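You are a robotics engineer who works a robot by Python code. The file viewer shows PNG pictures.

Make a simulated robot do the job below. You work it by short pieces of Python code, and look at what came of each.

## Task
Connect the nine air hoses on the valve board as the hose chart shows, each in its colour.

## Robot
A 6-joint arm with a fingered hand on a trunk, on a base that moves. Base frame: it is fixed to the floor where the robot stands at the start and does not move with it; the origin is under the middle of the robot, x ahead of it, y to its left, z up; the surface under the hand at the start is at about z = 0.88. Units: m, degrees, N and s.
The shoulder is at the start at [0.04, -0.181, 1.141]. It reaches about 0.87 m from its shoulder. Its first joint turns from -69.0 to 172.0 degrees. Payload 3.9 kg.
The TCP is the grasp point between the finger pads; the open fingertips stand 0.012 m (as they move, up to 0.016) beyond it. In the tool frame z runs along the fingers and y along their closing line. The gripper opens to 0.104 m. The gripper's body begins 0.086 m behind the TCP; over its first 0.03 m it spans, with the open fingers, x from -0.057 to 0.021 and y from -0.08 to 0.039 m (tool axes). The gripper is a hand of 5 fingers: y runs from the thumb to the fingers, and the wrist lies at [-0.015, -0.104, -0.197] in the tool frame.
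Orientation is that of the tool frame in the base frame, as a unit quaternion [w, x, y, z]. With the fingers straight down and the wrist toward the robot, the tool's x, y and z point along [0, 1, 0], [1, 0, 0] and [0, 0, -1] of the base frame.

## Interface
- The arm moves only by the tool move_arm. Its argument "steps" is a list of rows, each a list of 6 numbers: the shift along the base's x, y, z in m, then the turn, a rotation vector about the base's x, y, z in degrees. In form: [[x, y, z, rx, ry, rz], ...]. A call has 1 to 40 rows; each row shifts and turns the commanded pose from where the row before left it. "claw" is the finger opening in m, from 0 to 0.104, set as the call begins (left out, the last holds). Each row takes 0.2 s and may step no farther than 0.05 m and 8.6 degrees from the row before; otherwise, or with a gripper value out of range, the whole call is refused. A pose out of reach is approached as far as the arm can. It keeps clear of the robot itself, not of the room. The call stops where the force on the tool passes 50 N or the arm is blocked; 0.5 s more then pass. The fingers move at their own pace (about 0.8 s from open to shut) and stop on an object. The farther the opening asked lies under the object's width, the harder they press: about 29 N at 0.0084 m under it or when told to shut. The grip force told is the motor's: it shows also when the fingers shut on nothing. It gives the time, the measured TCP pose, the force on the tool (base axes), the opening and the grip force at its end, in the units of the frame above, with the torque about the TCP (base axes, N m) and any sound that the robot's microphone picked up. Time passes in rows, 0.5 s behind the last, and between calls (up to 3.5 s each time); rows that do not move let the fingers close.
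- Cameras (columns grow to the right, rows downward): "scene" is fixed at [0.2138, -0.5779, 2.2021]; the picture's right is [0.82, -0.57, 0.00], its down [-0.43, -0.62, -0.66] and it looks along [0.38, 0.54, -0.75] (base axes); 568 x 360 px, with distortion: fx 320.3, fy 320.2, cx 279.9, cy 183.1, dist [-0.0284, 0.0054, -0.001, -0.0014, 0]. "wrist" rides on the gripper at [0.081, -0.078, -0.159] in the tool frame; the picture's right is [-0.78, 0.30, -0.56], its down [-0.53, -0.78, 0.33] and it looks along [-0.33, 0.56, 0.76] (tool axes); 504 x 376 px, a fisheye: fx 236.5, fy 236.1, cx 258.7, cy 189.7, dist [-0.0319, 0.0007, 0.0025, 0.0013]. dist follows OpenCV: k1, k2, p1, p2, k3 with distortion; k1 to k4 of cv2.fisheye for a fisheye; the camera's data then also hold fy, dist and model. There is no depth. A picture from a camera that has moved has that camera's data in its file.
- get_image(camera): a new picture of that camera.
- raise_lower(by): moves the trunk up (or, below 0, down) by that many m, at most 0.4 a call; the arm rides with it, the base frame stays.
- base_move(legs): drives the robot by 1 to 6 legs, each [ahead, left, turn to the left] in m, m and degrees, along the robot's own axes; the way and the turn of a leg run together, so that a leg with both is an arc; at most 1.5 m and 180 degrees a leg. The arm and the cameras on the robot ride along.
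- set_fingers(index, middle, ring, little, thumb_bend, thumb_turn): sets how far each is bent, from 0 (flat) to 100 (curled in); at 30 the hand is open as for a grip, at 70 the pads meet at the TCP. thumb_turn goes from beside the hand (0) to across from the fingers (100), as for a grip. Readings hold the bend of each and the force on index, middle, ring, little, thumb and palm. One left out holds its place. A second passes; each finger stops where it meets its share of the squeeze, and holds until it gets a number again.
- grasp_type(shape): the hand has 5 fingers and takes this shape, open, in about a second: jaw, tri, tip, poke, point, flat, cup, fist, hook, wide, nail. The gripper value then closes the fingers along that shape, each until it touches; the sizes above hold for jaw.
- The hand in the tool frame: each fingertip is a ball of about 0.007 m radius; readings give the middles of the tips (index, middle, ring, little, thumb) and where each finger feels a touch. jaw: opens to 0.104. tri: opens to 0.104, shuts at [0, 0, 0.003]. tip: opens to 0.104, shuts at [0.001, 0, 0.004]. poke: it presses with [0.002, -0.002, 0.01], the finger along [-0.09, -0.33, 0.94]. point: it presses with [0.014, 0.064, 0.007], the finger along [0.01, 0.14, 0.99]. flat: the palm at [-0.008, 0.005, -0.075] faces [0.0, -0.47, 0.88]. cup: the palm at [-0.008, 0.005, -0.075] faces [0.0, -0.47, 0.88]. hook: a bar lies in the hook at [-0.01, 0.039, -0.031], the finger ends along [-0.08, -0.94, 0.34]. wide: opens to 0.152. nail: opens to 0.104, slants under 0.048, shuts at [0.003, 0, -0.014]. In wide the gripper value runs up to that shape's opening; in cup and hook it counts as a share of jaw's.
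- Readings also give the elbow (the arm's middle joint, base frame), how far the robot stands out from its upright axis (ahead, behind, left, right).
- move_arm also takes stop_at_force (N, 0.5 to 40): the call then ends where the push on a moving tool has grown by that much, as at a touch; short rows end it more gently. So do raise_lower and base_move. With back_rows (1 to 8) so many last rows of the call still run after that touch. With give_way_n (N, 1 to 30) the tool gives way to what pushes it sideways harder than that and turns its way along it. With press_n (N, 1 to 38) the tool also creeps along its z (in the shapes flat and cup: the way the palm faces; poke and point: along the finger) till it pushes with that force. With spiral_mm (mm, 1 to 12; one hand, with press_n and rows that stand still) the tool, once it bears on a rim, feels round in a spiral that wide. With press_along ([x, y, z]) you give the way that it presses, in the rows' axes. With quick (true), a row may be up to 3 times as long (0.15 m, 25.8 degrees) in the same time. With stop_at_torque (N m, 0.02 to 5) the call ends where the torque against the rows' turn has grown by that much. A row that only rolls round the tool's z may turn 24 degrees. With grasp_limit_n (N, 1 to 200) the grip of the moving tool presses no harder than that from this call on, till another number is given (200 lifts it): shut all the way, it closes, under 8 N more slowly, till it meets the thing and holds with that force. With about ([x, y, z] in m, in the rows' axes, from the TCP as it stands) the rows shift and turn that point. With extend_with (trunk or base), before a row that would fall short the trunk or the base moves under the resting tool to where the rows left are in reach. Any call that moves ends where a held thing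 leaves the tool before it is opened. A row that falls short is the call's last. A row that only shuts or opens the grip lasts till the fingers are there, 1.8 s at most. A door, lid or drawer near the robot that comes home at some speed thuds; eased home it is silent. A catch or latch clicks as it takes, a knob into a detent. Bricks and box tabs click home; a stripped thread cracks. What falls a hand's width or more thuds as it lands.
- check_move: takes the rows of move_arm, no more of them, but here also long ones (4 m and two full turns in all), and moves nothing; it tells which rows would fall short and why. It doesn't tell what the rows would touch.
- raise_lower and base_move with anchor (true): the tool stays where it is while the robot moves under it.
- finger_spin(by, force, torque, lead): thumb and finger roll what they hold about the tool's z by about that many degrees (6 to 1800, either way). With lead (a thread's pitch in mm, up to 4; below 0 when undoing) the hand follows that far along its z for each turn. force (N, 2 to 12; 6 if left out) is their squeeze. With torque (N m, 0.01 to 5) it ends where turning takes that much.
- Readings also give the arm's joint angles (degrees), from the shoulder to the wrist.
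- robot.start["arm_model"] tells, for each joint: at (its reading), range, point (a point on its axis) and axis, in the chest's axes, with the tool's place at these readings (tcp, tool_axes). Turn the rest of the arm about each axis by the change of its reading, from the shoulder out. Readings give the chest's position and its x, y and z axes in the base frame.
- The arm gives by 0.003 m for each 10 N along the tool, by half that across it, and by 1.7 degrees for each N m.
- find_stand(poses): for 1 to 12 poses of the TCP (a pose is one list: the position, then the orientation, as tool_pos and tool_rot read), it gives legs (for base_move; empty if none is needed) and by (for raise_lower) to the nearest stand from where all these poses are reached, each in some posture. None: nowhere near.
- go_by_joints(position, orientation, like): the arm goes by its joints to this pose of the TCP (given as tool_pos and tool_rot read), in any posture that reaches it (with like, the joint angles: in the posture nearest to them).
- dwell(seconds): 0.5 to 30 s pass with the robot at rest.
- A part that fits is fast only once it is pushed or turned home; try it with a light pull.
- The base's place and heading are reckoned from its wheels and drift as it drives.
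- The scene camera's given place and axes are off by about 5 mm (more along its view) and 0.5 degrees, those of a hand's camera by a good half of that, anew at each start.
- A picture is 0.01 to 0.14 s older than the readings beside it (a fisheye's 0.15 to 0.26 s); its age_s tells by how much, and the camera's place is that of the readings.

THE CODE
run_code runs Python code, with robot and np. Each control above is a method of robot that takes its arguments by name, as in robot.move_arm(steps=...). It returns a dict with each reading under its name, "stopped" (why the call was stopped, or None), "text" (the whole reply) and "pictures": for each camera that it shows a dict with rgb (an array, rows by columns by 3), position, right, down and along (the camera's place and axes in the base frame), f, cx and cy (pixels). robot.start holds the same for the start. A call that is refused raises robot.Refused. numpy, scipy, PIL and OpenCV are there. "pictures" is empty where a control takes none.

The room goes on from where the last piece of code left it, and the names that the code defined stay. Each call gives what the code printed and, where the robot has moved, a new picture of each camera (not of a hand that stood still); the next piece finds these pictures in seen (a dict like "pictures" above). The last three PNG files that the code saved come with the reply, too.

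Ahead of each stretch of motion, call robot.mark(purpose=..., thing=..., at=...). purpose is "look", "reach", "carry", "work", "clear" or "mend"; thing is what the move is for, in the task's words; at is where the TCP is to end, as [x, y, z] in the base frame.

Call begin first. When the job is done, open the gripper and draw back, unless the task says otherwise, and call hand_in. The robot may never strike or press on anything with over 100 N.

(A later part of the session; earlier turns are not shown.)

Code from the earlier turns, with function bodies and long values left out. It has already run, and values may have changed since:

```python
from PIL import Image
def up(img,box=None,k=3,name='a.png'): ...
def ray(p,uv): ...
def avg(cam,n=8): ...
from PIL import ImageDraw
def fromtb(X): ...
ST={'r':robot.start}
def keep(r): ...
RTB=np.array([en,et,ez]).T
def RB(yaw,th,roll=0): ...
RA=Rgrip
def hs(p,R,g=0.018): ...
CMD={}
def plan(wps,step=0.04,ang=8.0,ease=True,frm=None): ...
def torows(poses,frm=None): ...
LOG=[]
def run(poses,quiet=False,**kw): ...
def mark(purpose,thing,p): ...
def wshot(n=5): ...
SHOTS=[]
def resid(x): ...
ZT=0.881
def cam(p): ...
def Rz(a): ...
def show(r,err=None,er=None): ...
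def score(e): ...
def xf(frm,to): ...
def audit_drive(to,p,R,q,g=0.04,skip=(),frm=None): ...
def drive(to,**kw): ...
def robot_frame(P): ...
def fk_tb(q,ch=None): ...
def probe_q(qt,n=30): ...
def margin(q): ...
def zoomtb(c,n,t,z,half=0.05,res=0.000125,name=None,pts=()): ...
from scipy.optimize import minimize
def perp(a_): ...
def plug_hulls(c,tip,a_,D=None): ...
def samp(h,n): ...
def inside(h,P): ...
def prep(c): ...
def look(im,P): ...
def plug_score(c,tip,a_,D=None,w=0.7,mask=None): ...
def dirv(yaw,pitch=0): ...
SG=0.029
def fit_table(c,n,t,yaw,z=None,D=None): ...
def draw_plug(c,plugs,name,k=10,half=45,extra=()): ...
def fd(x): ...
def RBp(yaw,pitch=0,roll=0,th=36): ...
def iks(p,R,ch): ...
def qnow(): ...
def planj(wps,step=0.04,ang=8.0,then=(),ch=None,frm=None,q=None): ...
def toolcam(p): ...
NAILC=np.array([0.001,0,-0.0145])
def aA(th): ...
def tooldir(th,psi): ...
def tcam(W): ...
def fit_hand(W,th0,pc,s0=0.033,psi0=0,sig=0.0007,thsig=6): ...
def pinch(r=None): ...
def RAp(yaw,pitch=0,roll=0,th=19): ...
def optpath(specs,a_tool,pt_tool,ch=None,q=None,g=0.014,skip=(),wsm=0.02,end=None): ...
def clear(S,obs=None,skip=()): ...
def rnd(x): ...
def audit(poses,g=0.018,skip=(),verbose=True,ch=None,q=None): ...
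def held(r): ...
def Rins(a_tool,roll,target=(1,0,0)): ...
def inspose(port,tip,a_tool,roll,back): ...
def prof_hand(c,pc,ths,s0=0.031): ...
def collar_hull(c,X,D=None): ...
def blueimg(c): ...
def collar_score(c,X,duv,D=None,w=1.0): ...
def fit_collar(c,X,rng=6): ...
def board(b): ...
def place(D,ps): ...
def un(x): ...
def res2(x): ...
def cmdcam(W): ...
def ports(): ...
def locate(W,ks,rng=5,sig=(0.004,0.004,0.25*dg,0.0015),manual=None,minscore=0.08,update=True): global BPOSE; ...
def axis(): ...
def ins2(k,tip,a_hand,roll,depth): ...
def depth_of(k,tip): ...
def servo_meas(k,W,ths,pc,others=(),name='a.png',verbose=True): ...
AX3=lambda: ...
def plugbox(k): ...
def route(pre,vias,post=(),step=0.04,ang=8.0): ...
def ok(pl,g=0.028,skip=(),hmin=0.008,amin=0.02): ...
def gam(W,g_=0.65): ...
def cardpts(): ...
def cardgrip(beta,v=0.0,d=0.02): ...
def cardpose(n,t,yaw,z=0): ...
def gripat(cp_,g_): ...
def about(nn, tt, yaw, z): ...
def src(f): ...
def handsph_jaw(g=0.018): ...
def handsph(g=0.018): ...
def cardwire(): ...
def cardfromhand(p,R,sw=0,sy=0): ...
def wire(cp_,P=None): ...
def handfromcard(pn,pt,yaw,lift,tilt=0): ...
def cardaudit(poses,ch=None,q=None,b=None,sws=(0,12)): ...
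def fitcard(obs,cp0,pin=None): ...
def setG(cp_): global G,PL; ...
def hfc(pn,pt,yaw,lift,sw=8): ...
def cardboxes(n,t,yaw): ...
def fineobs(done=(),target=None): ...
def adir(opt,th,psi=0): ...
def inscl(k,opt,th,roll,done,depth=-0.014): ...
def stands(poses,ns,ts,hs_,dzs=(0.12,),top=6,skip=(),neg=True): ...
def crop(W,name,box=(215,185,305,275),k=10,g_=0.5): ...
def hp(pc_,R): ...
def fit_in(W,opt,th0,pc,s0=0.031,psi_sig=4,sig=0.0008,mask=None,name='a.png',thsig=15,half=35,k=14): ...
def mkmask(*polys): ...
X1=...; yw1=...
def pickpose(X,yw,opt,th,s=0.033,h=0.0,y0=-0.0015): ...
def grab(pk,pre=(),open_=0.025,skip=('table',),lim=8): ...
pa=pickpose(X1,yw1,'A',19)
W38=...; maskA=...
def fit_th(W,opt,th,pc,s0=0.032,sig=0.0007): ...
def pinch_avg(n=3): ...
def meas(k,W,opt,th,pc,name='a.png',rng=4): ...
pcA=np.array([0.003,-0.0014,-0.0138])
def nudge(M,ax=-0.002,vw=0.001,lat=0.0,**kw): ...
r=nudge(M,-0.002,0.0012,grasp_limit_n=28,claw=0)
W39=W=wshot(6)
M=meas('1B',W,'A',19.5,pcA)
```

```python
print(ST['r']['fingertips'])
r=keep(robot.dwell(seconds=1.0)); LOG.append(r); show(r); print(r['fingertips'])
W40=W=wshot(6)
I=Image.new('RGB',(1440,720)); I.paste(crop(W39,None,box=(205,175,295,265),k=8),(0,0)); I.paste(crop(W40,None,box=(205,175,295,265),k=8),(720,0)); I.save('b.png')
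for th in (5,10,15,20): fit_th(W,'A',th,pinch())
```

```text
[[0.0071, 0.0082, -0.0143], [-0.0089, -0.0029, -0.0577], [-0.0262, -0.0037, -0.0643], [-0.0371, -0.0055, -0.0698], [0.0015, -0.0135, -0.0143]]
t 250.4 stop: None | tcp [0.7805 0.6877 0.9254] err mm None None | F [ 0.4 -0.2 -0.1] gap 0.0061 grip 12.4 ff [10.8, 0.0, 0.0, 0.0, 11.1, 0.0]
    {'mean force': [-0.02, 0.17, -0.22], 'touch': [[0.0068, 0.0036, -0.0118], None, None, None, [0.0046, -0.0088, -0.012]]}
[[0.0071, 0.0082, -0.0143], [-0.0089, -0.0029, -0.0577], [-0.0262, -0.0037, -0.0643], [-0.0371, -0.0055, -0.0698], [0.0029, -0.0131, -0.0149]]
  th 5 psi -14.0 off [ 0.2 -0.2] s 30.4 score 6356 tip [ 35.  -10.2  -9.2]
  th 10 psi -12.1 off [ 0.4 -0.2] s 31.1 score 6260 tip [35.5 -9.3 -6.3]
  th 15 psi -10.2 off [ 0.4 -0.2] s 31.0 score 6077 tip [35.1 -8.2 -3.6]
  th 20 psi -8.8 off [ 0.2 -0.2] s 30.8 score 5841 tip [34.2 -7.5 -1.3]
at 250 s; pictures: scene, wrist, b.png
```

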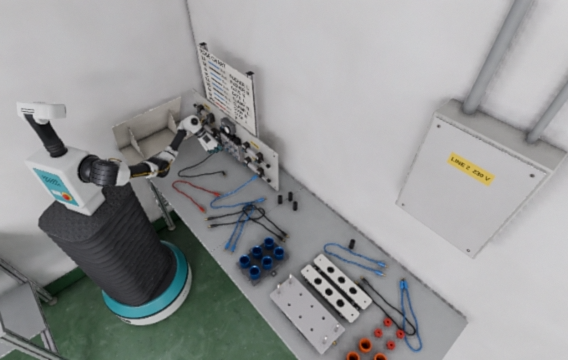

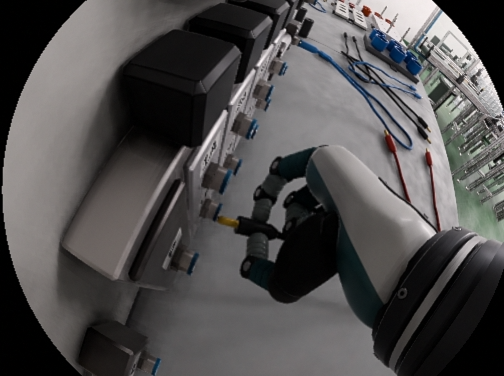

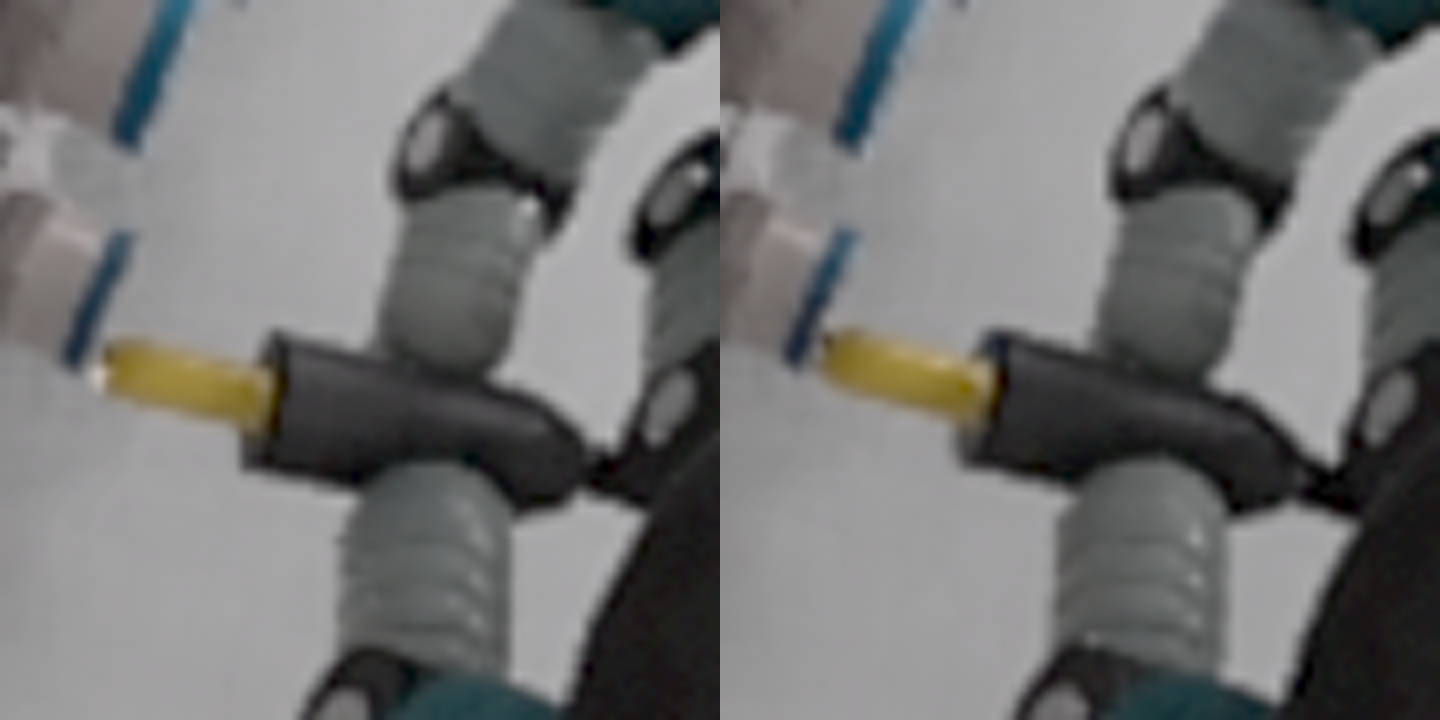

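```python
M=meas('1B',W40,'A',11,pinch_avg(2))
tip=M['tip']; e=M['e']
Rn=Rz(-4)@CMD['R']; tipw=M['X']+M['v']*0.0012-axis()*0.0012
tgt=(tipw-Rn@tip,Rn); print(clear(hs(*tgt,0.014),fineobs([],'1B')), (tgt[0]-CMD['p']).round(4))
r=run([tgt],quiet=True)
r=run([(CMD['p']-M['v']*0.0007*i,CMD['R']) for i in (0,1,2,3)],hold=1,press_n=2.5,press_along=[float(x) for x in fromtb(axis())])
print(depth_of('1B',tip)); W41=W=wshot(5); crop(W,'a.png',box=(195,170,295,270),k=9)
```

```text
th 11 psi -11.8 off [ 0.4 -0.4] s 31.3 score 6238 tip [35.3 -8.9 -5.5]
  collar 0.11 shift [ 0.1 -0.   0. ] | tip-mouth ax -0.5 lat 4.3 view -4.3 l [-0.01  0.94 -0.35] v [ 0.01 -0.35 -0.94] plug dir [0.968 0.202 0.15 ]
(0.018610245303972428, 'valves', 20) [-0.0011 -0.0037 -0.0036]
t 252.7 stop: None | tcp [0.7814 0.6854 0.924 ] err mm [ 2.   0.2 -0.1] [-0.2 -0.2 -0.1] | F [-1.7 -0.2 -0.3] gap 0.0059 grip 15.7 ff [16.3, 0.1, 0.0, 0.0, 15.2, 0.0]
    {'touch': [[0.0036, 0.0037, -0.0112], None, None, None, [0.0025, -0.0075, -0.0124]]}
[0.7 0.3 0.9]
at 253 s; pictures: scene, wrist, a.png
```

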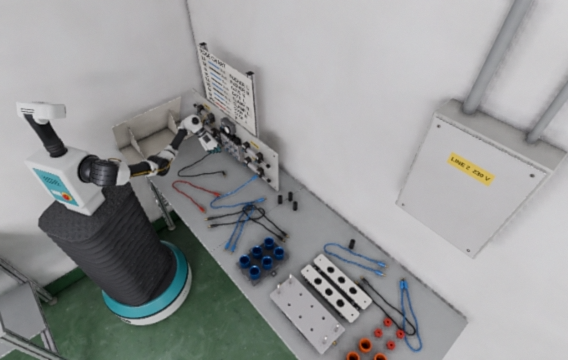

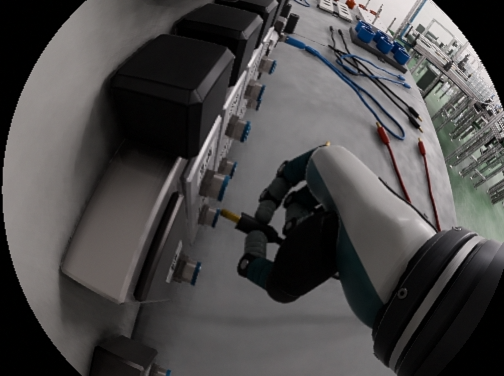

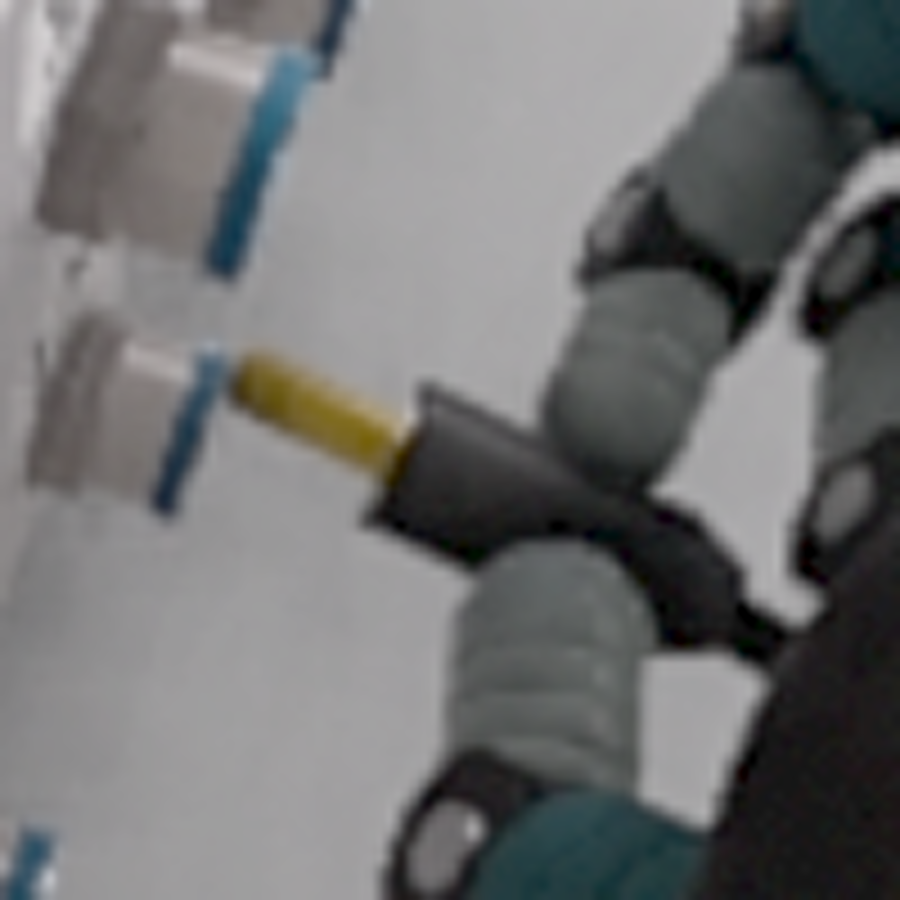

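```python
print(ST['r']['fingertips'])
_=locate(W41,['1A','1B','2A','3A','P'])
for th in (10,15): fit_th(W41,'A',th,pinch())
M=meas('1B',W41,'A',19,pinch())
```

```text
[[0.0043, 0.009, -0.0138], [-0.0089, -0.0029, -0.0577], [-0.0262, -0.0037, -0.0643], [-0.0371, -0.0055, -0.0698], [0.0049, -0.0135, -0.0148]]
board [8.135e-01 6.480e-01 6.215e-01 6.000e-04] shift mm [ 0.1 -0.4 -1.2] res px {'1A': 0.1, '1B': 0.4, '2A': 0.4, '3A': 0.1, 'P': 0.1}
  th 10 psi 0.1 off [ 0.3 -0.3] s 32.3 score 5960 tip [34.8 -2.1 -5.9]
  th 15 psi 2.7 off [ 0.5 -0.2] s 32.8 score 5679 tip [34.6 -0.6 -2.8]
  th 19 psi 4.7 off [ 0.4 -0.3] s 32.9 score 5871 tip [33.9  0.5 -0.7]
  collar 0.15 shift [ 0.3 -0.   0. ] | tip-mouth ax -0.4 lat -6.7 view 6.2 l [-0.01  0.94 -0.34] v [ 0.   -0.34 -0.94] plug dir [ 0.989 -0.146 -0.002]
at 253 s; pictures: a.png
```

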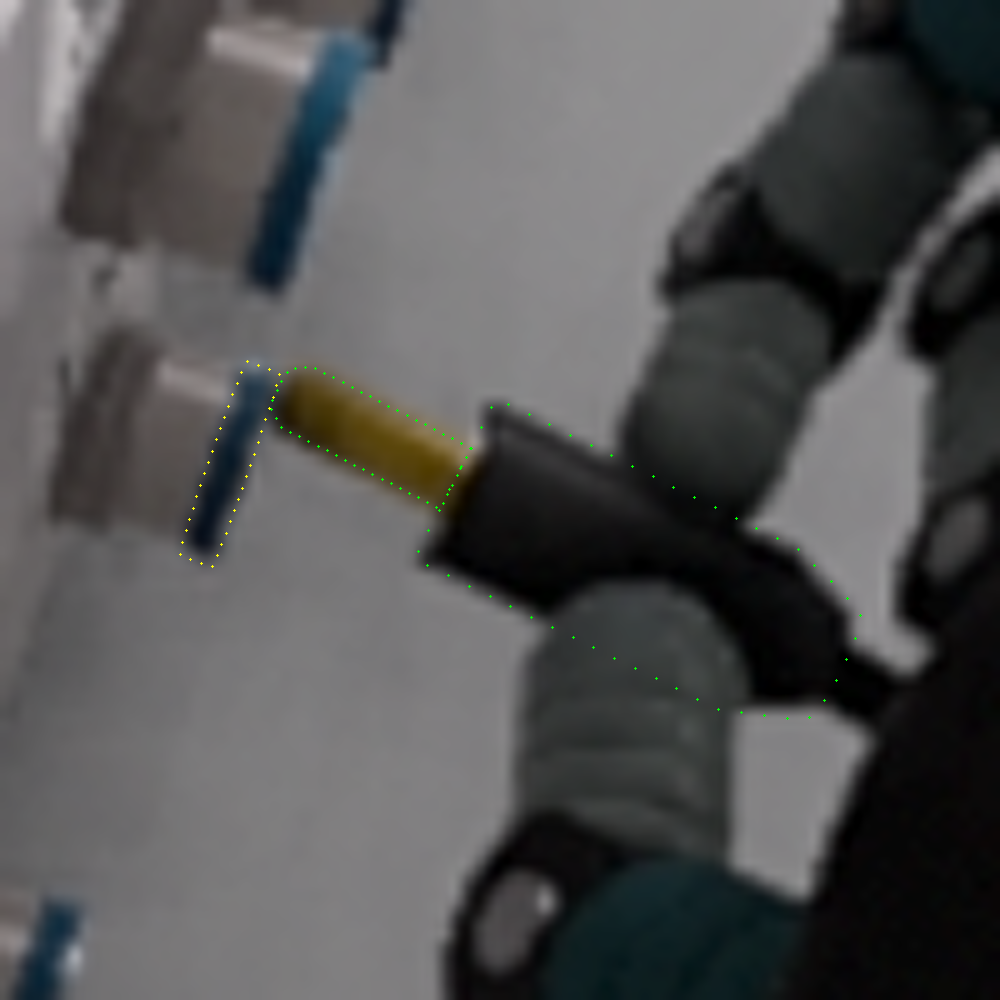

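```python
tip,a_=fit_th(W41,'A',17,pinch())
Rn=Rins(adir('A',18,2.5),4,axis()); tipw=M['X']+M['v']*0.001-axis()*0.0018
mid=(CMD['p']-axis()*0.0015,CMD['R'])
r=run([mid,(tipw-Rn@tip,Rn)],hold=2); print(r['fingertips'])
W42=W=wshot(6); _=locate(W,['1A','1B','2A','3A','P']); M=meas('1B',W,'A',17,pinch_avg(2)); crop(W,'b.png',box=(195,170,295,270),k=9)
```

```text
th 17 psi 3.8 off [ 0.6 -0.2] s 32.6 score 5747 tip [34.   0.  -1.7]
t 253.6 stop: None | tcp [0.7799 0.6901 0.9256] err mm [ 0.2  1.  -0.6] [0.2 0.2 0.2] | F [ 0.  -0.6 -0.3] gap 0.0054 grip 12.6 ff [10.8, 0.0, 0.1, 0.1, 10.7, 0.0]
    {'mean force': [-0.1, 0.1, -0.36], 'touch': [[0.0045, 0.0037, -0.0107], None, None, None, [0.0039, -0.0095, -0.0129]]}
[[0.0043, 0.0076, -0.0133], [-0.0091, -0.0027, -0.059], [-0.0251, -0.0048, -0.0662], [-0.0372, -0.0053, -0.0716], [0.0049, -0.0135, -0.0148]]
board [ 8.130e-01  6.494e-01  8.335e-01 -1.000e-04] shift mm [-0.5  1.5 -0.7] res px {'1A': 0.5, '1B': 0.4, '2A': 0.3, '3A': 0.3, 'P': 0.5}
  th 17 psi 5.5 off [ 0.5 -0.4] s 32.0 score 5952 tip [34.   0.3 -2. ]
  collar 0.13 shift [ 0.3 -0.1  0.1] | tip-mouth ax -1.2 lat -1.4 view 0.8 l [-0.01  0.93 -0.37] v [ 0.01 -0.37 -0.93] plug dir [ 0.999 -0.041  0.013]
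at 254 s; pictures: scene, wrist, a.png, b.png
```

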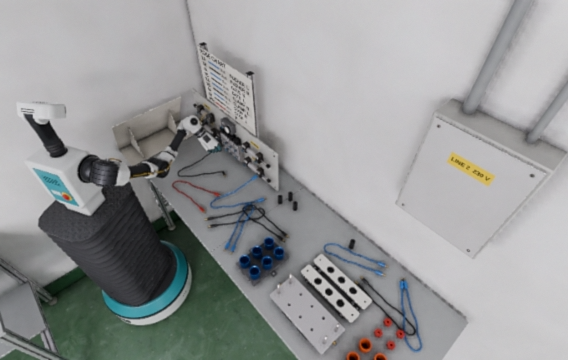

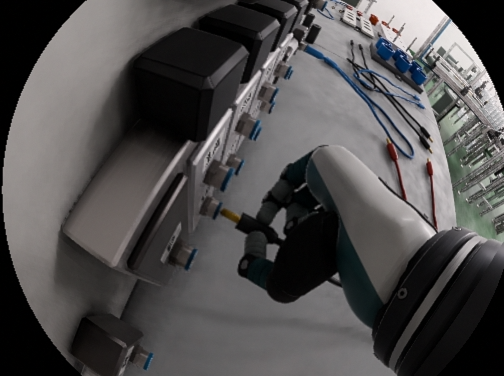

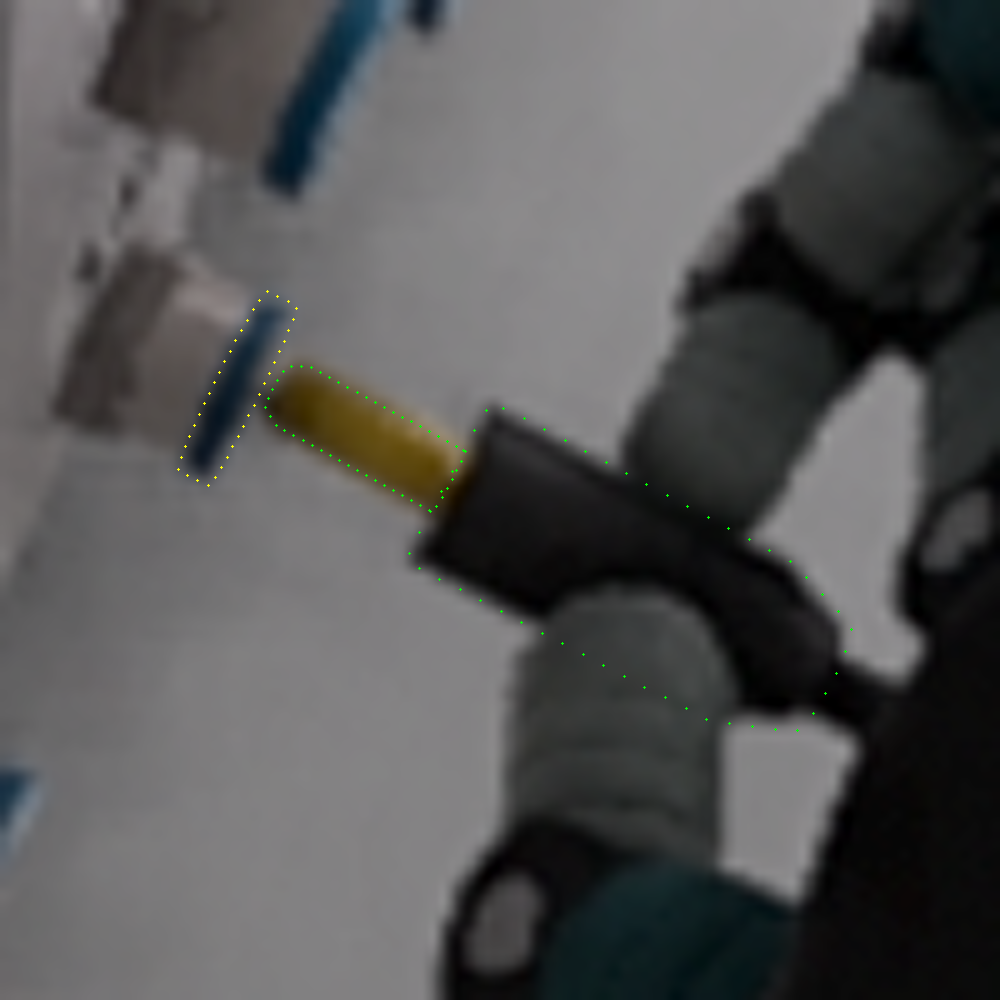

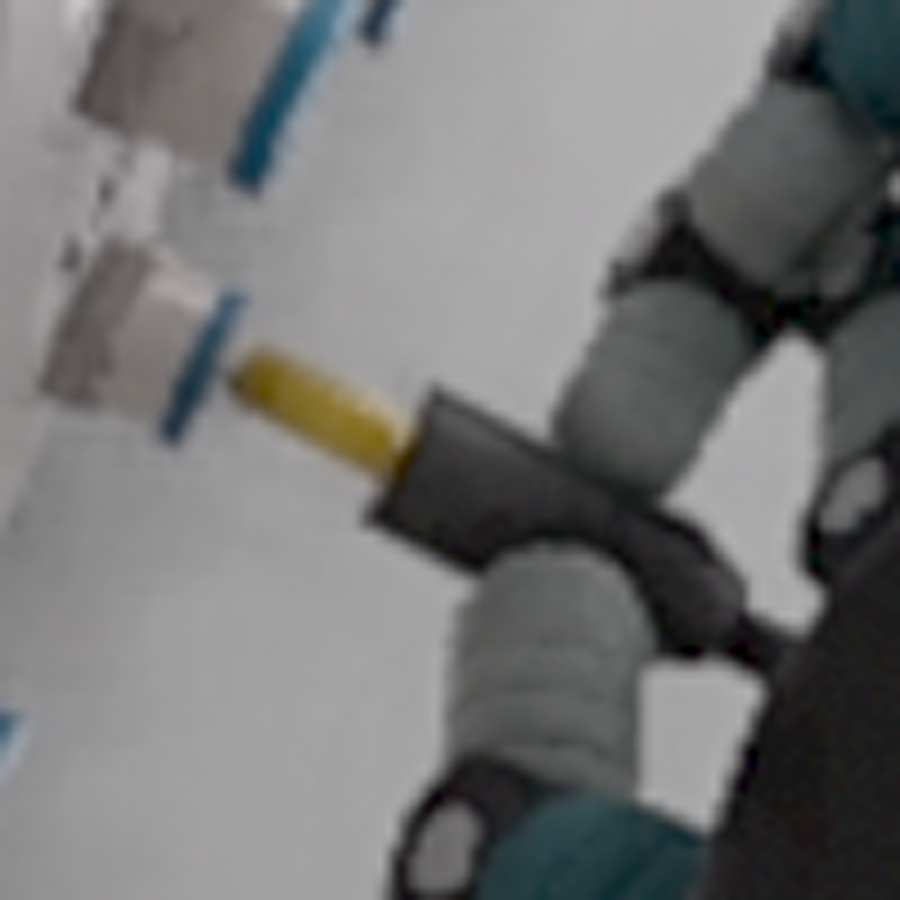

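```python
tip=M['tip']
p0=CMD['p']+M['l']*0.0013+M['v']*0.0005
r=run([(p0,CMD['R'])],quiet=True)
r=run([(CMD['p']-M['v']*0.0006*i,CMD['R']) for i in (0,0,1,2,3,4)],hold=1,press_n=3,press_along=AX3())
print(depth_of('1B',tip),r['fingertips'][0],r['fingertips'][4]); W43=W=wshot(5); crop(W,'a.png',box=(195,170,295,270),k=9)
```

```text
t 256.1 stop: None | tcp [0.7832 0.689  0.9281] err mm [ 3.7 -2.3  1. ] [ 0.1  0.2 -0.2] | F [-1.1 -3.1 -1.7] gap 0.0049 grip 28.2 ff [25.0, 0.0, 0.0, 0.0, 21.4, 0.0]
    {'touch': [[0.0049, 0.0039, -0.0082], None, None, None, [0.0021, -0.009, -0.0107]]}
[ 2.6 -2.3  1.7] [0.0041, 0.0084, -0.0122] [0.0033, -0.0129, -0.0152]
at 256 s; pictures: scene, wrist, a.png
```

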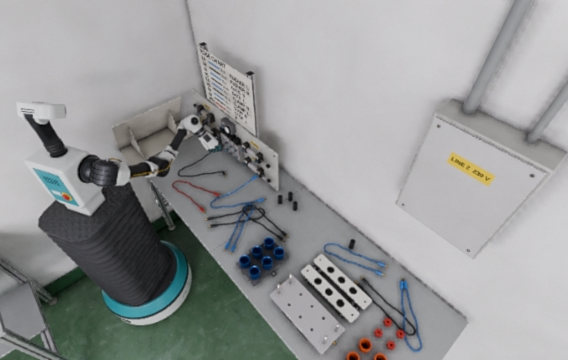

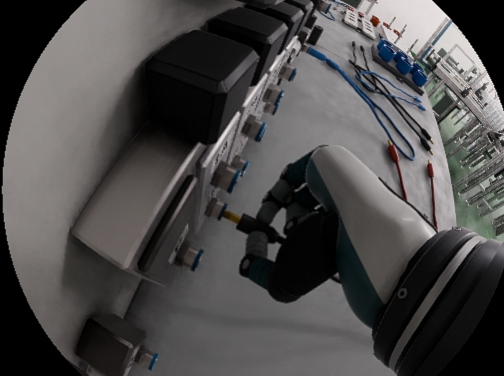

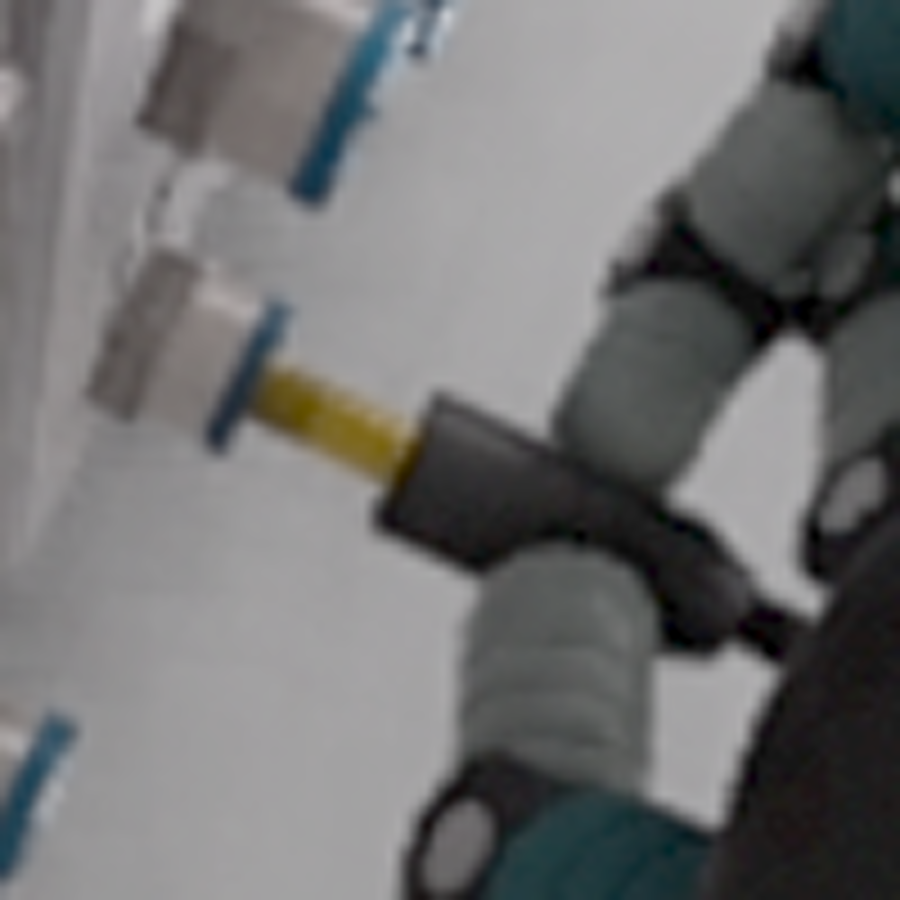

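```python
_=locate(W43,['1A','1B','2A','3A','P'])
pc=np.array([0.0035,-0.0025,-0.0108]); print(depth_of('1B',pc))
tip2,a2=fit_th(W43,'A',19,pc); print(depth_of('1B',tip2))
def onaxis(k,pc,depth,R=None):
    R=CMD['R'] if R is None else R
    return ports()[k]+axis()*depth-R@pc,R
d0=depth_of('1B',pc)[0]*1e-3
Rn=Rins(adir('A',21,2.5),4,axis())
pl=plan([onaxis('1B',pc,d0+0.002),onaxis('1B',pc,-0.019,Rn)],step=0.0025,ease=False)
print(clear(hs(*onaxis('1B',pc,-0.012,Rn),0.014),fineobs([],'1B')))
r=run(pl,stop_at_force=18); print(depth_of('1B',pc),r['fingertips'][0],r['fingertips'][4]); W44=W=wshot(4); crop(W,'a.png',box=(195,170,295,270),k=9)
```

```text
board [0.8128 0.6474 0.4835 0.0009] shift mm [-0.2 -2.1  1. ] res px {'1A': 0.1, '1B': 0.5, '2A': 0.5, '3A': 0.1, 'P': 0.0}
[-29.2   1.2   0. ]
  th 19 psi 5.4 off [0.2 0.1] s 30.4 score 5604 tip [32.   0.5 -0.8]
[ 1.1 -0.4 -0.9]
(0.008871648461629616, 'fit 2B', 1)
t 257.6 stop: None | tcp [0.7914 0.6891 0.9261] err mm [-2.7  1.3 -2. ] [0.1 0.2 0.3] | F [-7.1 -1.8 -1.3] gap 0.0048 grip 27.7 ff [26.0, 0.1, 0.1, 0.1, 22.6, 0.0]
    {'touch': [[0.0041, 0.0045, -0.0087], None, None, None, [0.0029, -0.0079, -0.0117]]}
[-19.8   0.4  -0.6] [0.0029, 0.0088, -0.0131] [0.0037, -0.0125, -0.0146]
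at 258 s; pictures: scene, wrist, a.png
```

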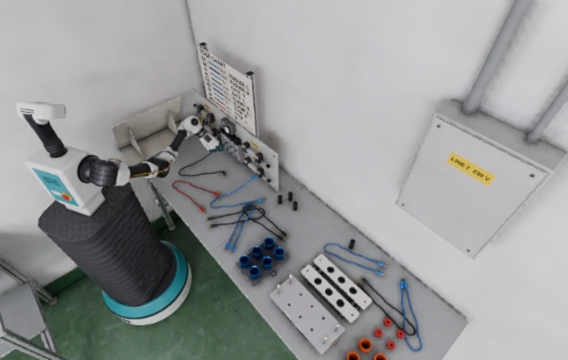

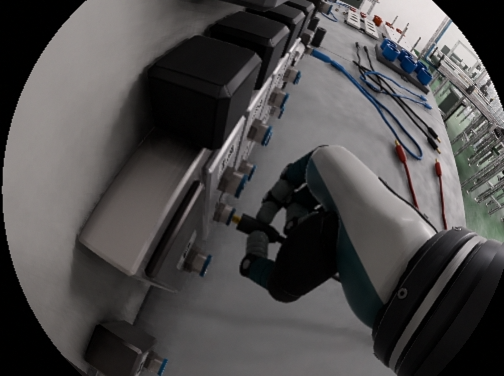

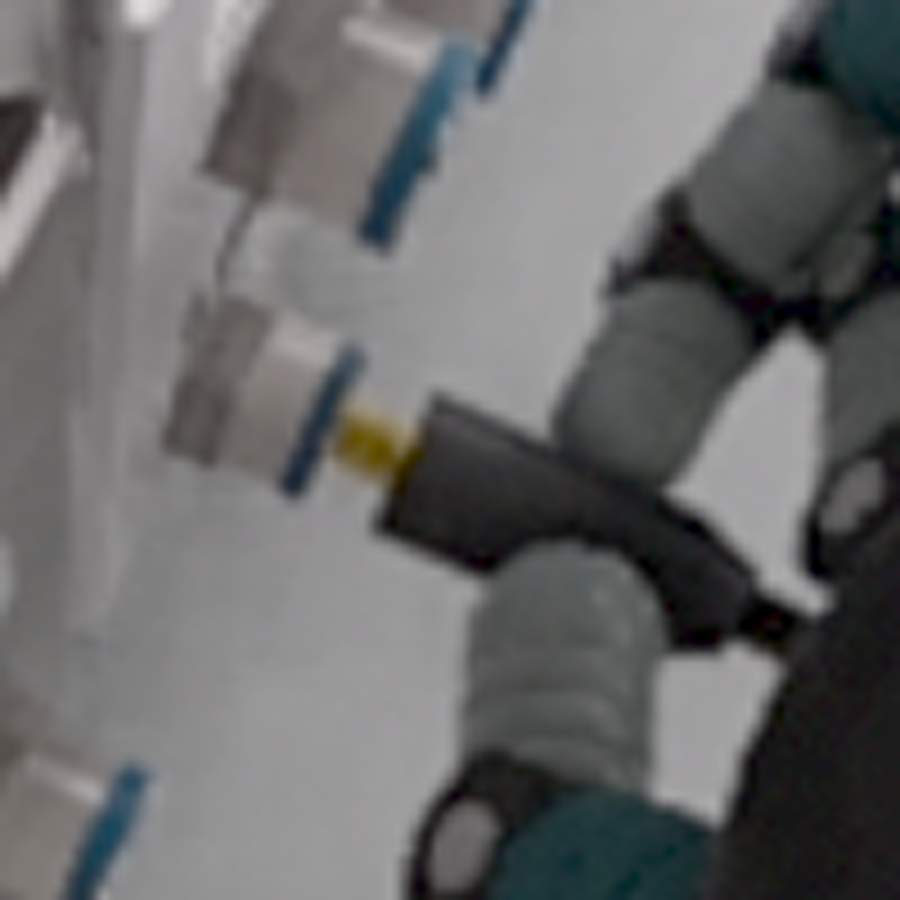

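```python
p0=CMD['p']+np.array([0,-0.0005,-0.0003])
r=run([(p0+axis()*0.002*i,CMD['R']) for i in range(1,9)],stop_at_force=17); print(depth_of('1B',pc),r['fingertips'][0],r['fingertips'][4]); print([x for x in r['text'].split('\n') if 'sound' in x or 'hear' in x or 'click' in x])
W45=W=wshot(4); crop(W,'a.png',box=(195,170,295,270),k=9)
```

```text
t 259.6 stop: None | tcp [0.8022 0.6882 0.9279] err mm [-7.2  0.4  0.7] [ 0.1  0.1 -0. ] | F [-22.   -0.2  -0.1] gap 0.0051 grip 27.9 ff [28.9, 0.0, 0.0, 0.1, 29.6, 0.0]
    {'touch': [[0.0016, 0.0041, -0.0094], None, None, None, [-0.0018, -0.0082, -0.0106]], 'heard': 'snap'}
[-10.9   0.3  -0.2] [0.0029, 0.0088, -0.0131] [-0.0002, -0.012, -0.0166]
['heard: snap']
at 260 s; pictures: scene, wrist, a.png
```

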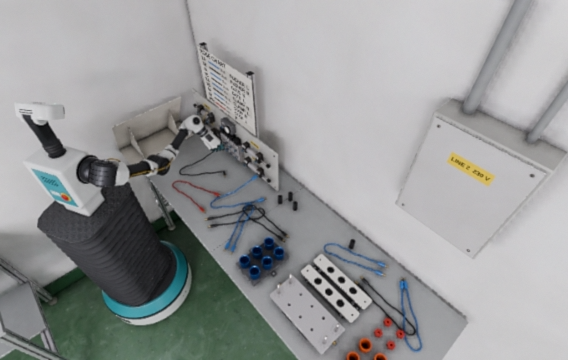

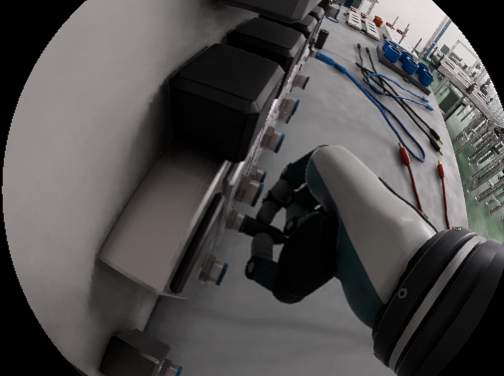

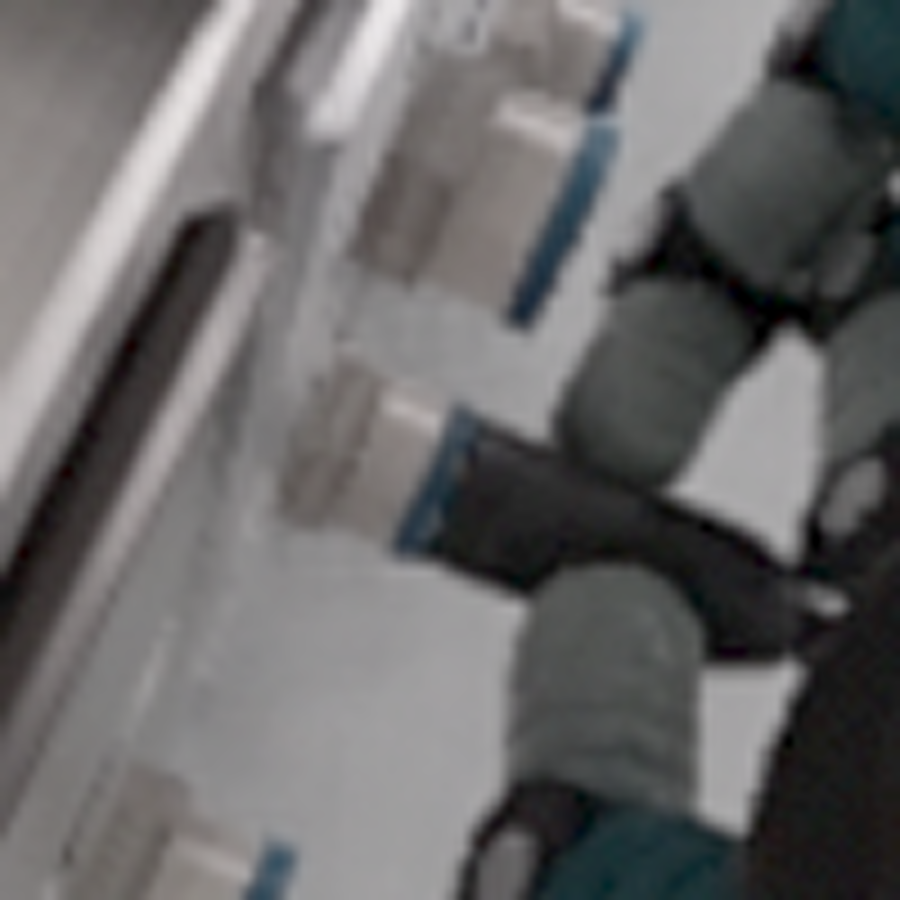

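```python
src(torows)
r=run(plan([onaxis('1B',pc,-0.0185)],step=0.004,ease=False),hold=2); print(depth_of('1B',pc),r['fingertips'][0],r['fingertips'][4])
W46=W=wshot(4); crop(W,'a.png',box=(195,170,295,270),k=9)
S=avg('scene',6); up(gam(S)['rgb'],box=(150,110,290,240),k=7,name='b.png')
```

```text
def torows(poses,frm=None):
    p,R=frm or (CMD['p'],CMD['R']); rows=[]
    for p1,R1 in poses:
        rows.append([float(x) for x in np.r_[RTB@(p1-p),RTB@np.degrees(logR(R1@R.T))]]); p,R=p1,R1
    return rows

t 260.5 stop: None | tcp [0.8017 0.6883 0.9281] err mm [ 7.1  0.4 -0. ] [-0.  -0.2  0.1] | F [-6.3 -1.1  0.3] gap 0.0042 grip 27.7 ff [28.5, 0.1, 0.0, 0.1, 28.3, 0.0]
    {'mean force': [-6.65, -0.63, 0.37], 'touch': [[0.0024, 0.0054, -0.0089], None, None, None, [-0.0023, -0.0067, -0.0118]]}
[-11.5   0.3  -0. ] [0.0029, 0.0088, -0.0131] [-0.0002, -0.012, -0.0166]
at 261 s; pictures: scene, wrist, a.png, b.png
```

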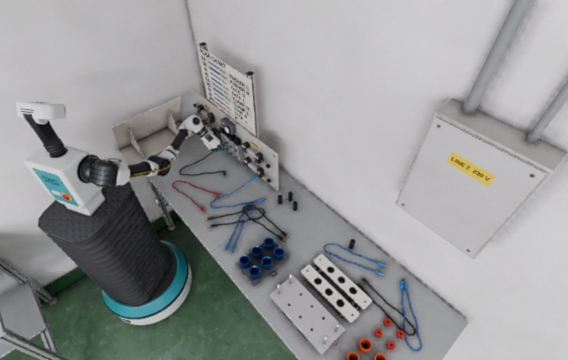

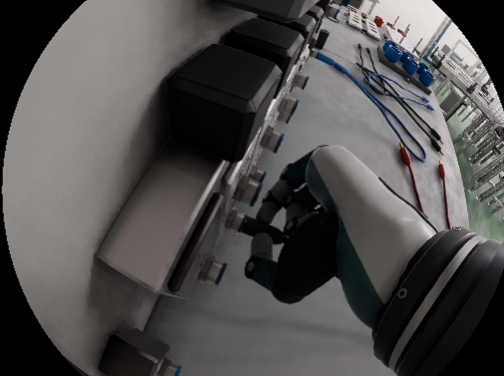

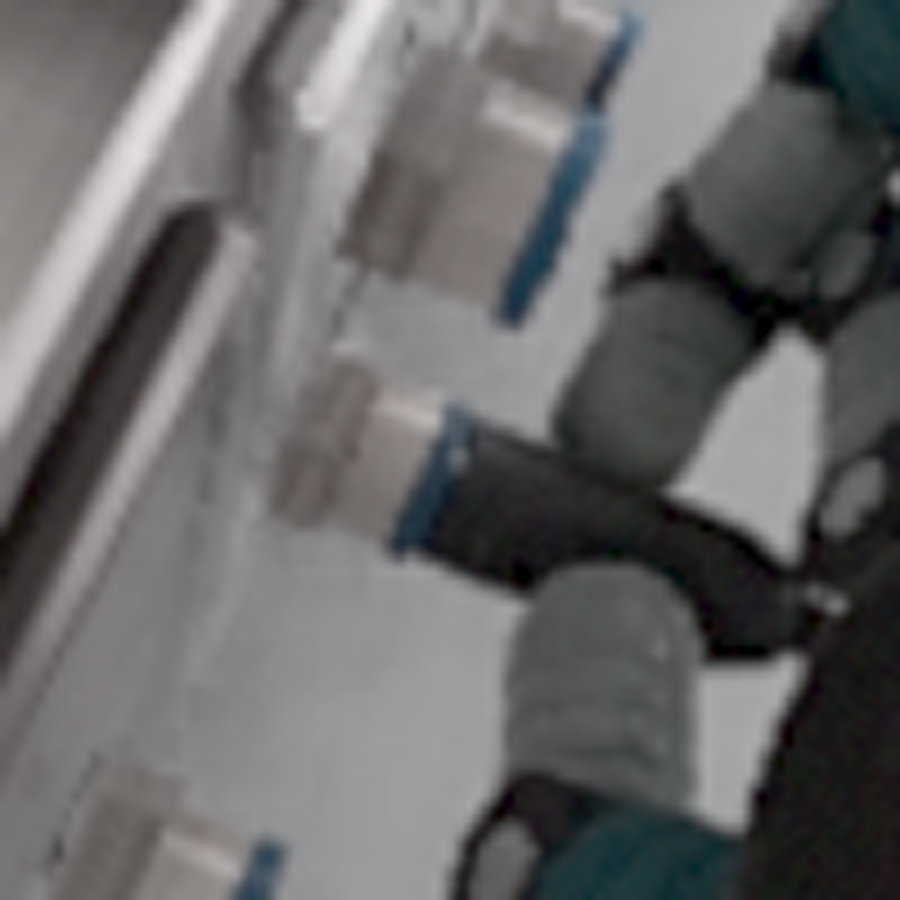

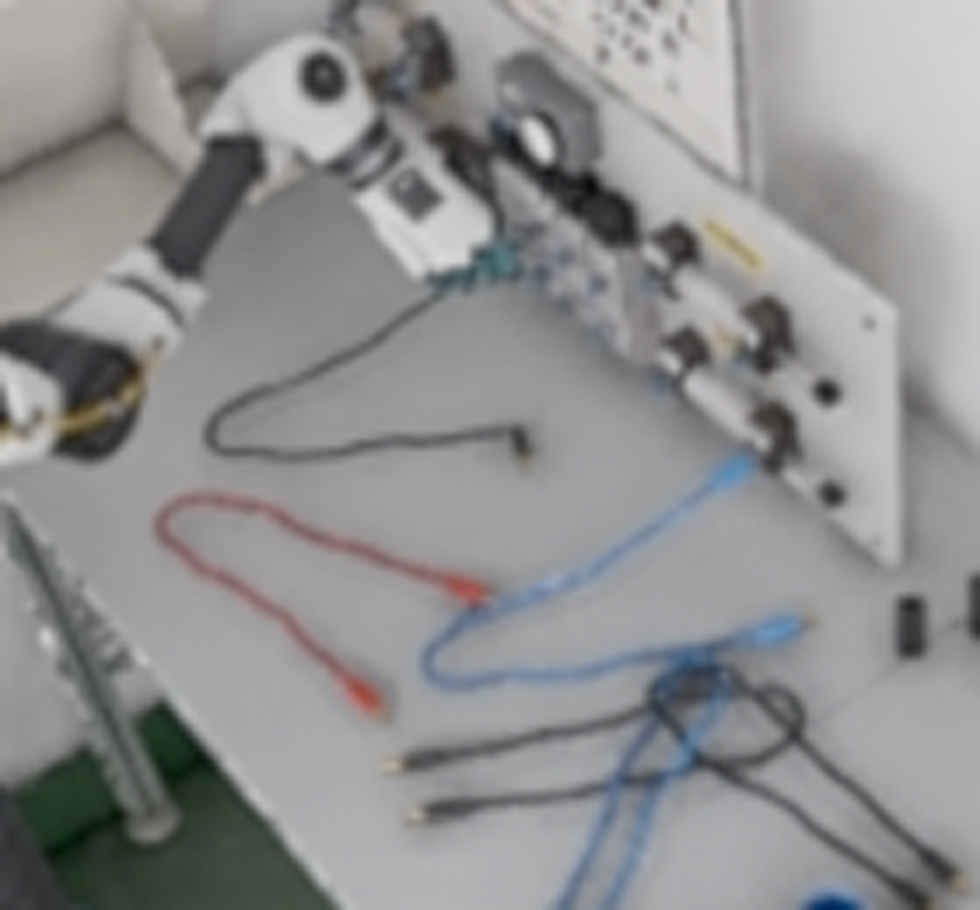

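```python
p0=CMD['p'].copy()
r=run([(p0-axis()*0.002*i,CMD['R']) for i in range(1,7)],stop_at_force=10); print(depth_of('1B',pc))
W47=W=wshot(4); crop(W,'a.png',box=(195,170,295,270),k=9)
```

```text
t 262.3 stop: None | tcp [0.7908 0.6874 0.9276] err mm [ 1.1 -0.8 -0.5] [0. 0. 0.] | F [ 3.1  0.4 -2.1] gap 0.0044 grip 27.4 ff [25.7, 0.0, 0.1, 0.0, 23.6, 0.1]
    {'touch': [[0.0026, 0.0045, -0.0087], None, None, None, [0.0018, -0.0081, -0.0106]]}
[-23.1   0.1  -0.2]
at 262 s; pictures: scene, wrist, a.png
```

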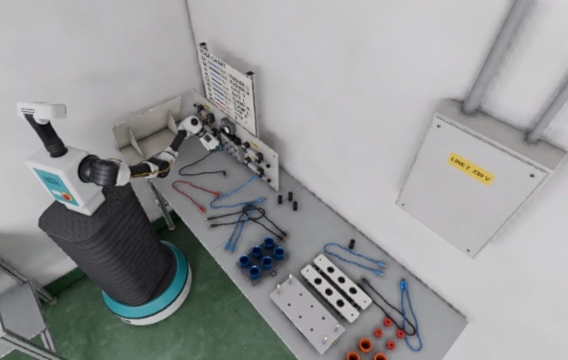

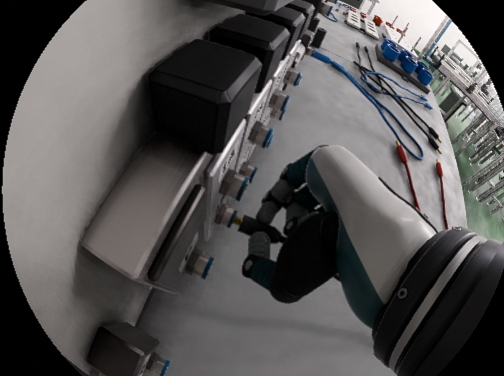

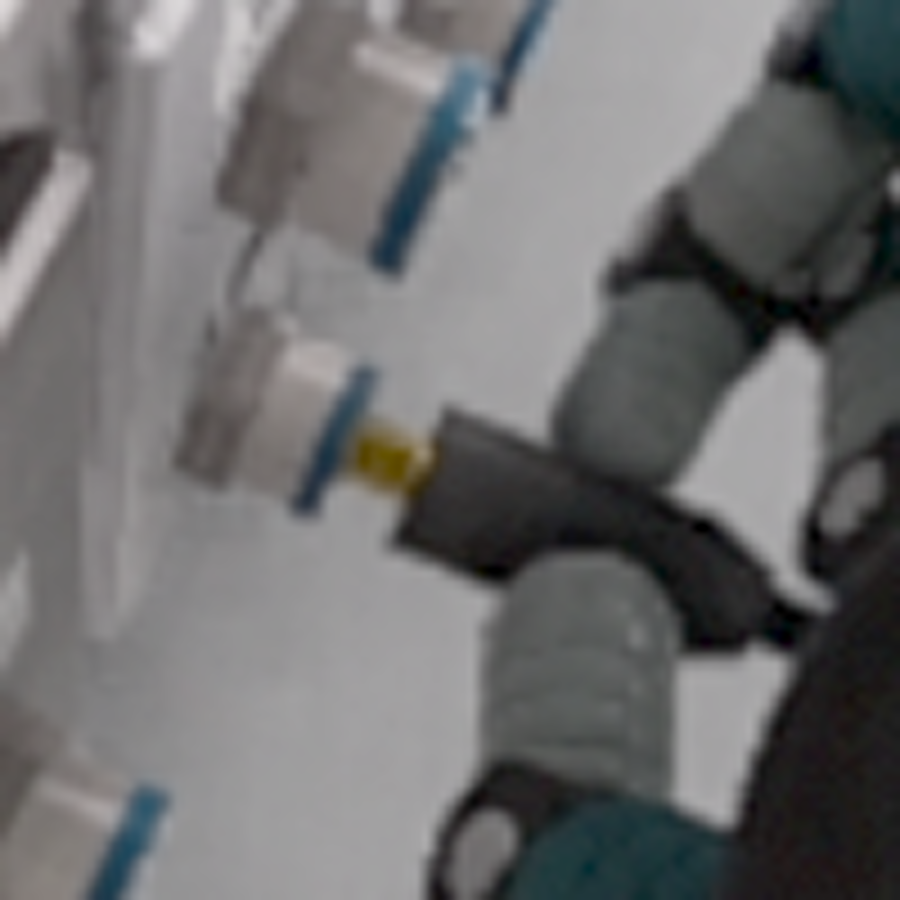

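```python
for L in LOG:
    if 138<L['time_s']<152 or L['time_s']>255:
        print(L['time_s'],(RTB.T@np.array(L['tool_pos'])).round(4),(RTB.T@np.array(L['wrist_force'])).round(1),L.get('mean force'),L.get('heard'),(L['stopped'] or '')[:80])
for W_ in SHOTS: 
    if 140<W_['r']['time_s']<152: print(W_['r']['time_s'])
sh=[W_ for W_ in SHOTS if 142<W_['r']['time_s']<152]
I=Image.new('RGB',(500*3,500*2))
for i,W_ in enumerate(sh[:6]): I.paste(crop(W_,None,box=(195,170,295,270),k=5),(500*(i%3),500*(i//3)))
I.save('a.png'); print(ST['r']['text'])
```

```text
138.8 [0.7867 0.364  0.9189] [ 0.3 -0.2 -0.8] None None 
140.2 [0.7895 0.3647 0.9199] [-3.8  0.4 -0.4] None None 
141.4 [0.791  0.3663 0.922 ] [-3.9 -0.3 -2.4] None None 
143.4 [0.7951 0.3661 0.9224] [-7.7 -1.6 -0.9] [-5.38, -1.26, -1.97] None 
144.9 [0.8041 0.3646 0.9238] [-14.9   0.1   0. ] None snap 
146.7 [0.8063 0.365  0.9235] [-9.8  2.2  2.3] [-19.67, 0.17, 0.25] None stopped in row 6: the force on the tool changed by as much as was asked; the com
147.8 [0.8039 0.3652 0.9224] [-0.7  0.6  1.4] [-1.74, -0.08, 1.52] None 
148.8 [0.804  0.3654 0.9229] [ 4.3 -0.8  0.9] [4.33, -0.16, 1.29] None 
151.0 [0.8032 0.3653 0.9237] [-0.1 -0.8  0.3] [1.02, -0.13, 0.15] None 
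256.1 [0.7832 0.689  0.9281] [-1.1 -3.1 -1.7] None None 
257.6 [0.7914 0.6891 0.9261] [-7.1 -1.8 -1.3] None None 
259.6 [0.8022 0.6882 0.9279] [-22.   -0.2  -0.1] None snap 
260.5 [0.8017 0.6883 0.9281] [-6.3 -1.1  0.3] [-6.65, -0.63, 0.37] None 
262.3 [0.7908 0.6874 0.9276] [ 3.1  0.4 -2.1] None None 
140.2
140.2
143.4
144.9
144.9
146.7
147.8
148.8
time_s: 262.3
tool_pos: [0.7106, 0.77, 0.9276]
tool_rot: [-0.042, 0.98, 0.076, 0.181]
wrist_force: [3.0, 0.7, -2.1]
torque: [0.01, 0.05, -0.04]
finger_gap: 0.0044
grip_force: 27.4
shape: nail
bend: [75.0, 100.0, 100.0, 100.0, 50.0, 100.0]
finger forces: [25.7, 0.0, 0.1, 0.0, 23.6, 0.1]
fingertips: [[0.0029, 0.0088, -0.0131], [-0.0091, -0.0027, -0.059], [-0.0251, -0.0048, -0.0662], [-0.0372, -0.0053, -0.0716], [0.0027, -0.0117, -0.0152]]
touch: [[0.0026, 0.0045, -0.0087], -, -, -, [0.0018, -0.0081, -0.0106]]
joint angles: [47.7, 3.0, 0.0, 59.4, -37.8, -100.2, 113.8]
elbow: [0.342, 0.7254, 1.0262]
joints allow a turn about the tool's z of: [60.0, -250.0]
trunk travel left (down, up): [-0.34, 0.117]
robot x, y, heading: [0.0005, 0.7218, 36.4]
stands out: [0.623, 0.309, 0.284, 0.428]
chest position: [-0.0111, 0.7088, 1.2363]
chest axes: [[0.8052, 0.5917, -0.0396], [-0.5921, 0.8059, 0.0026], [0.0335, 0.0214, 0.9992]]
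at 262 s; pictures: a.png
```

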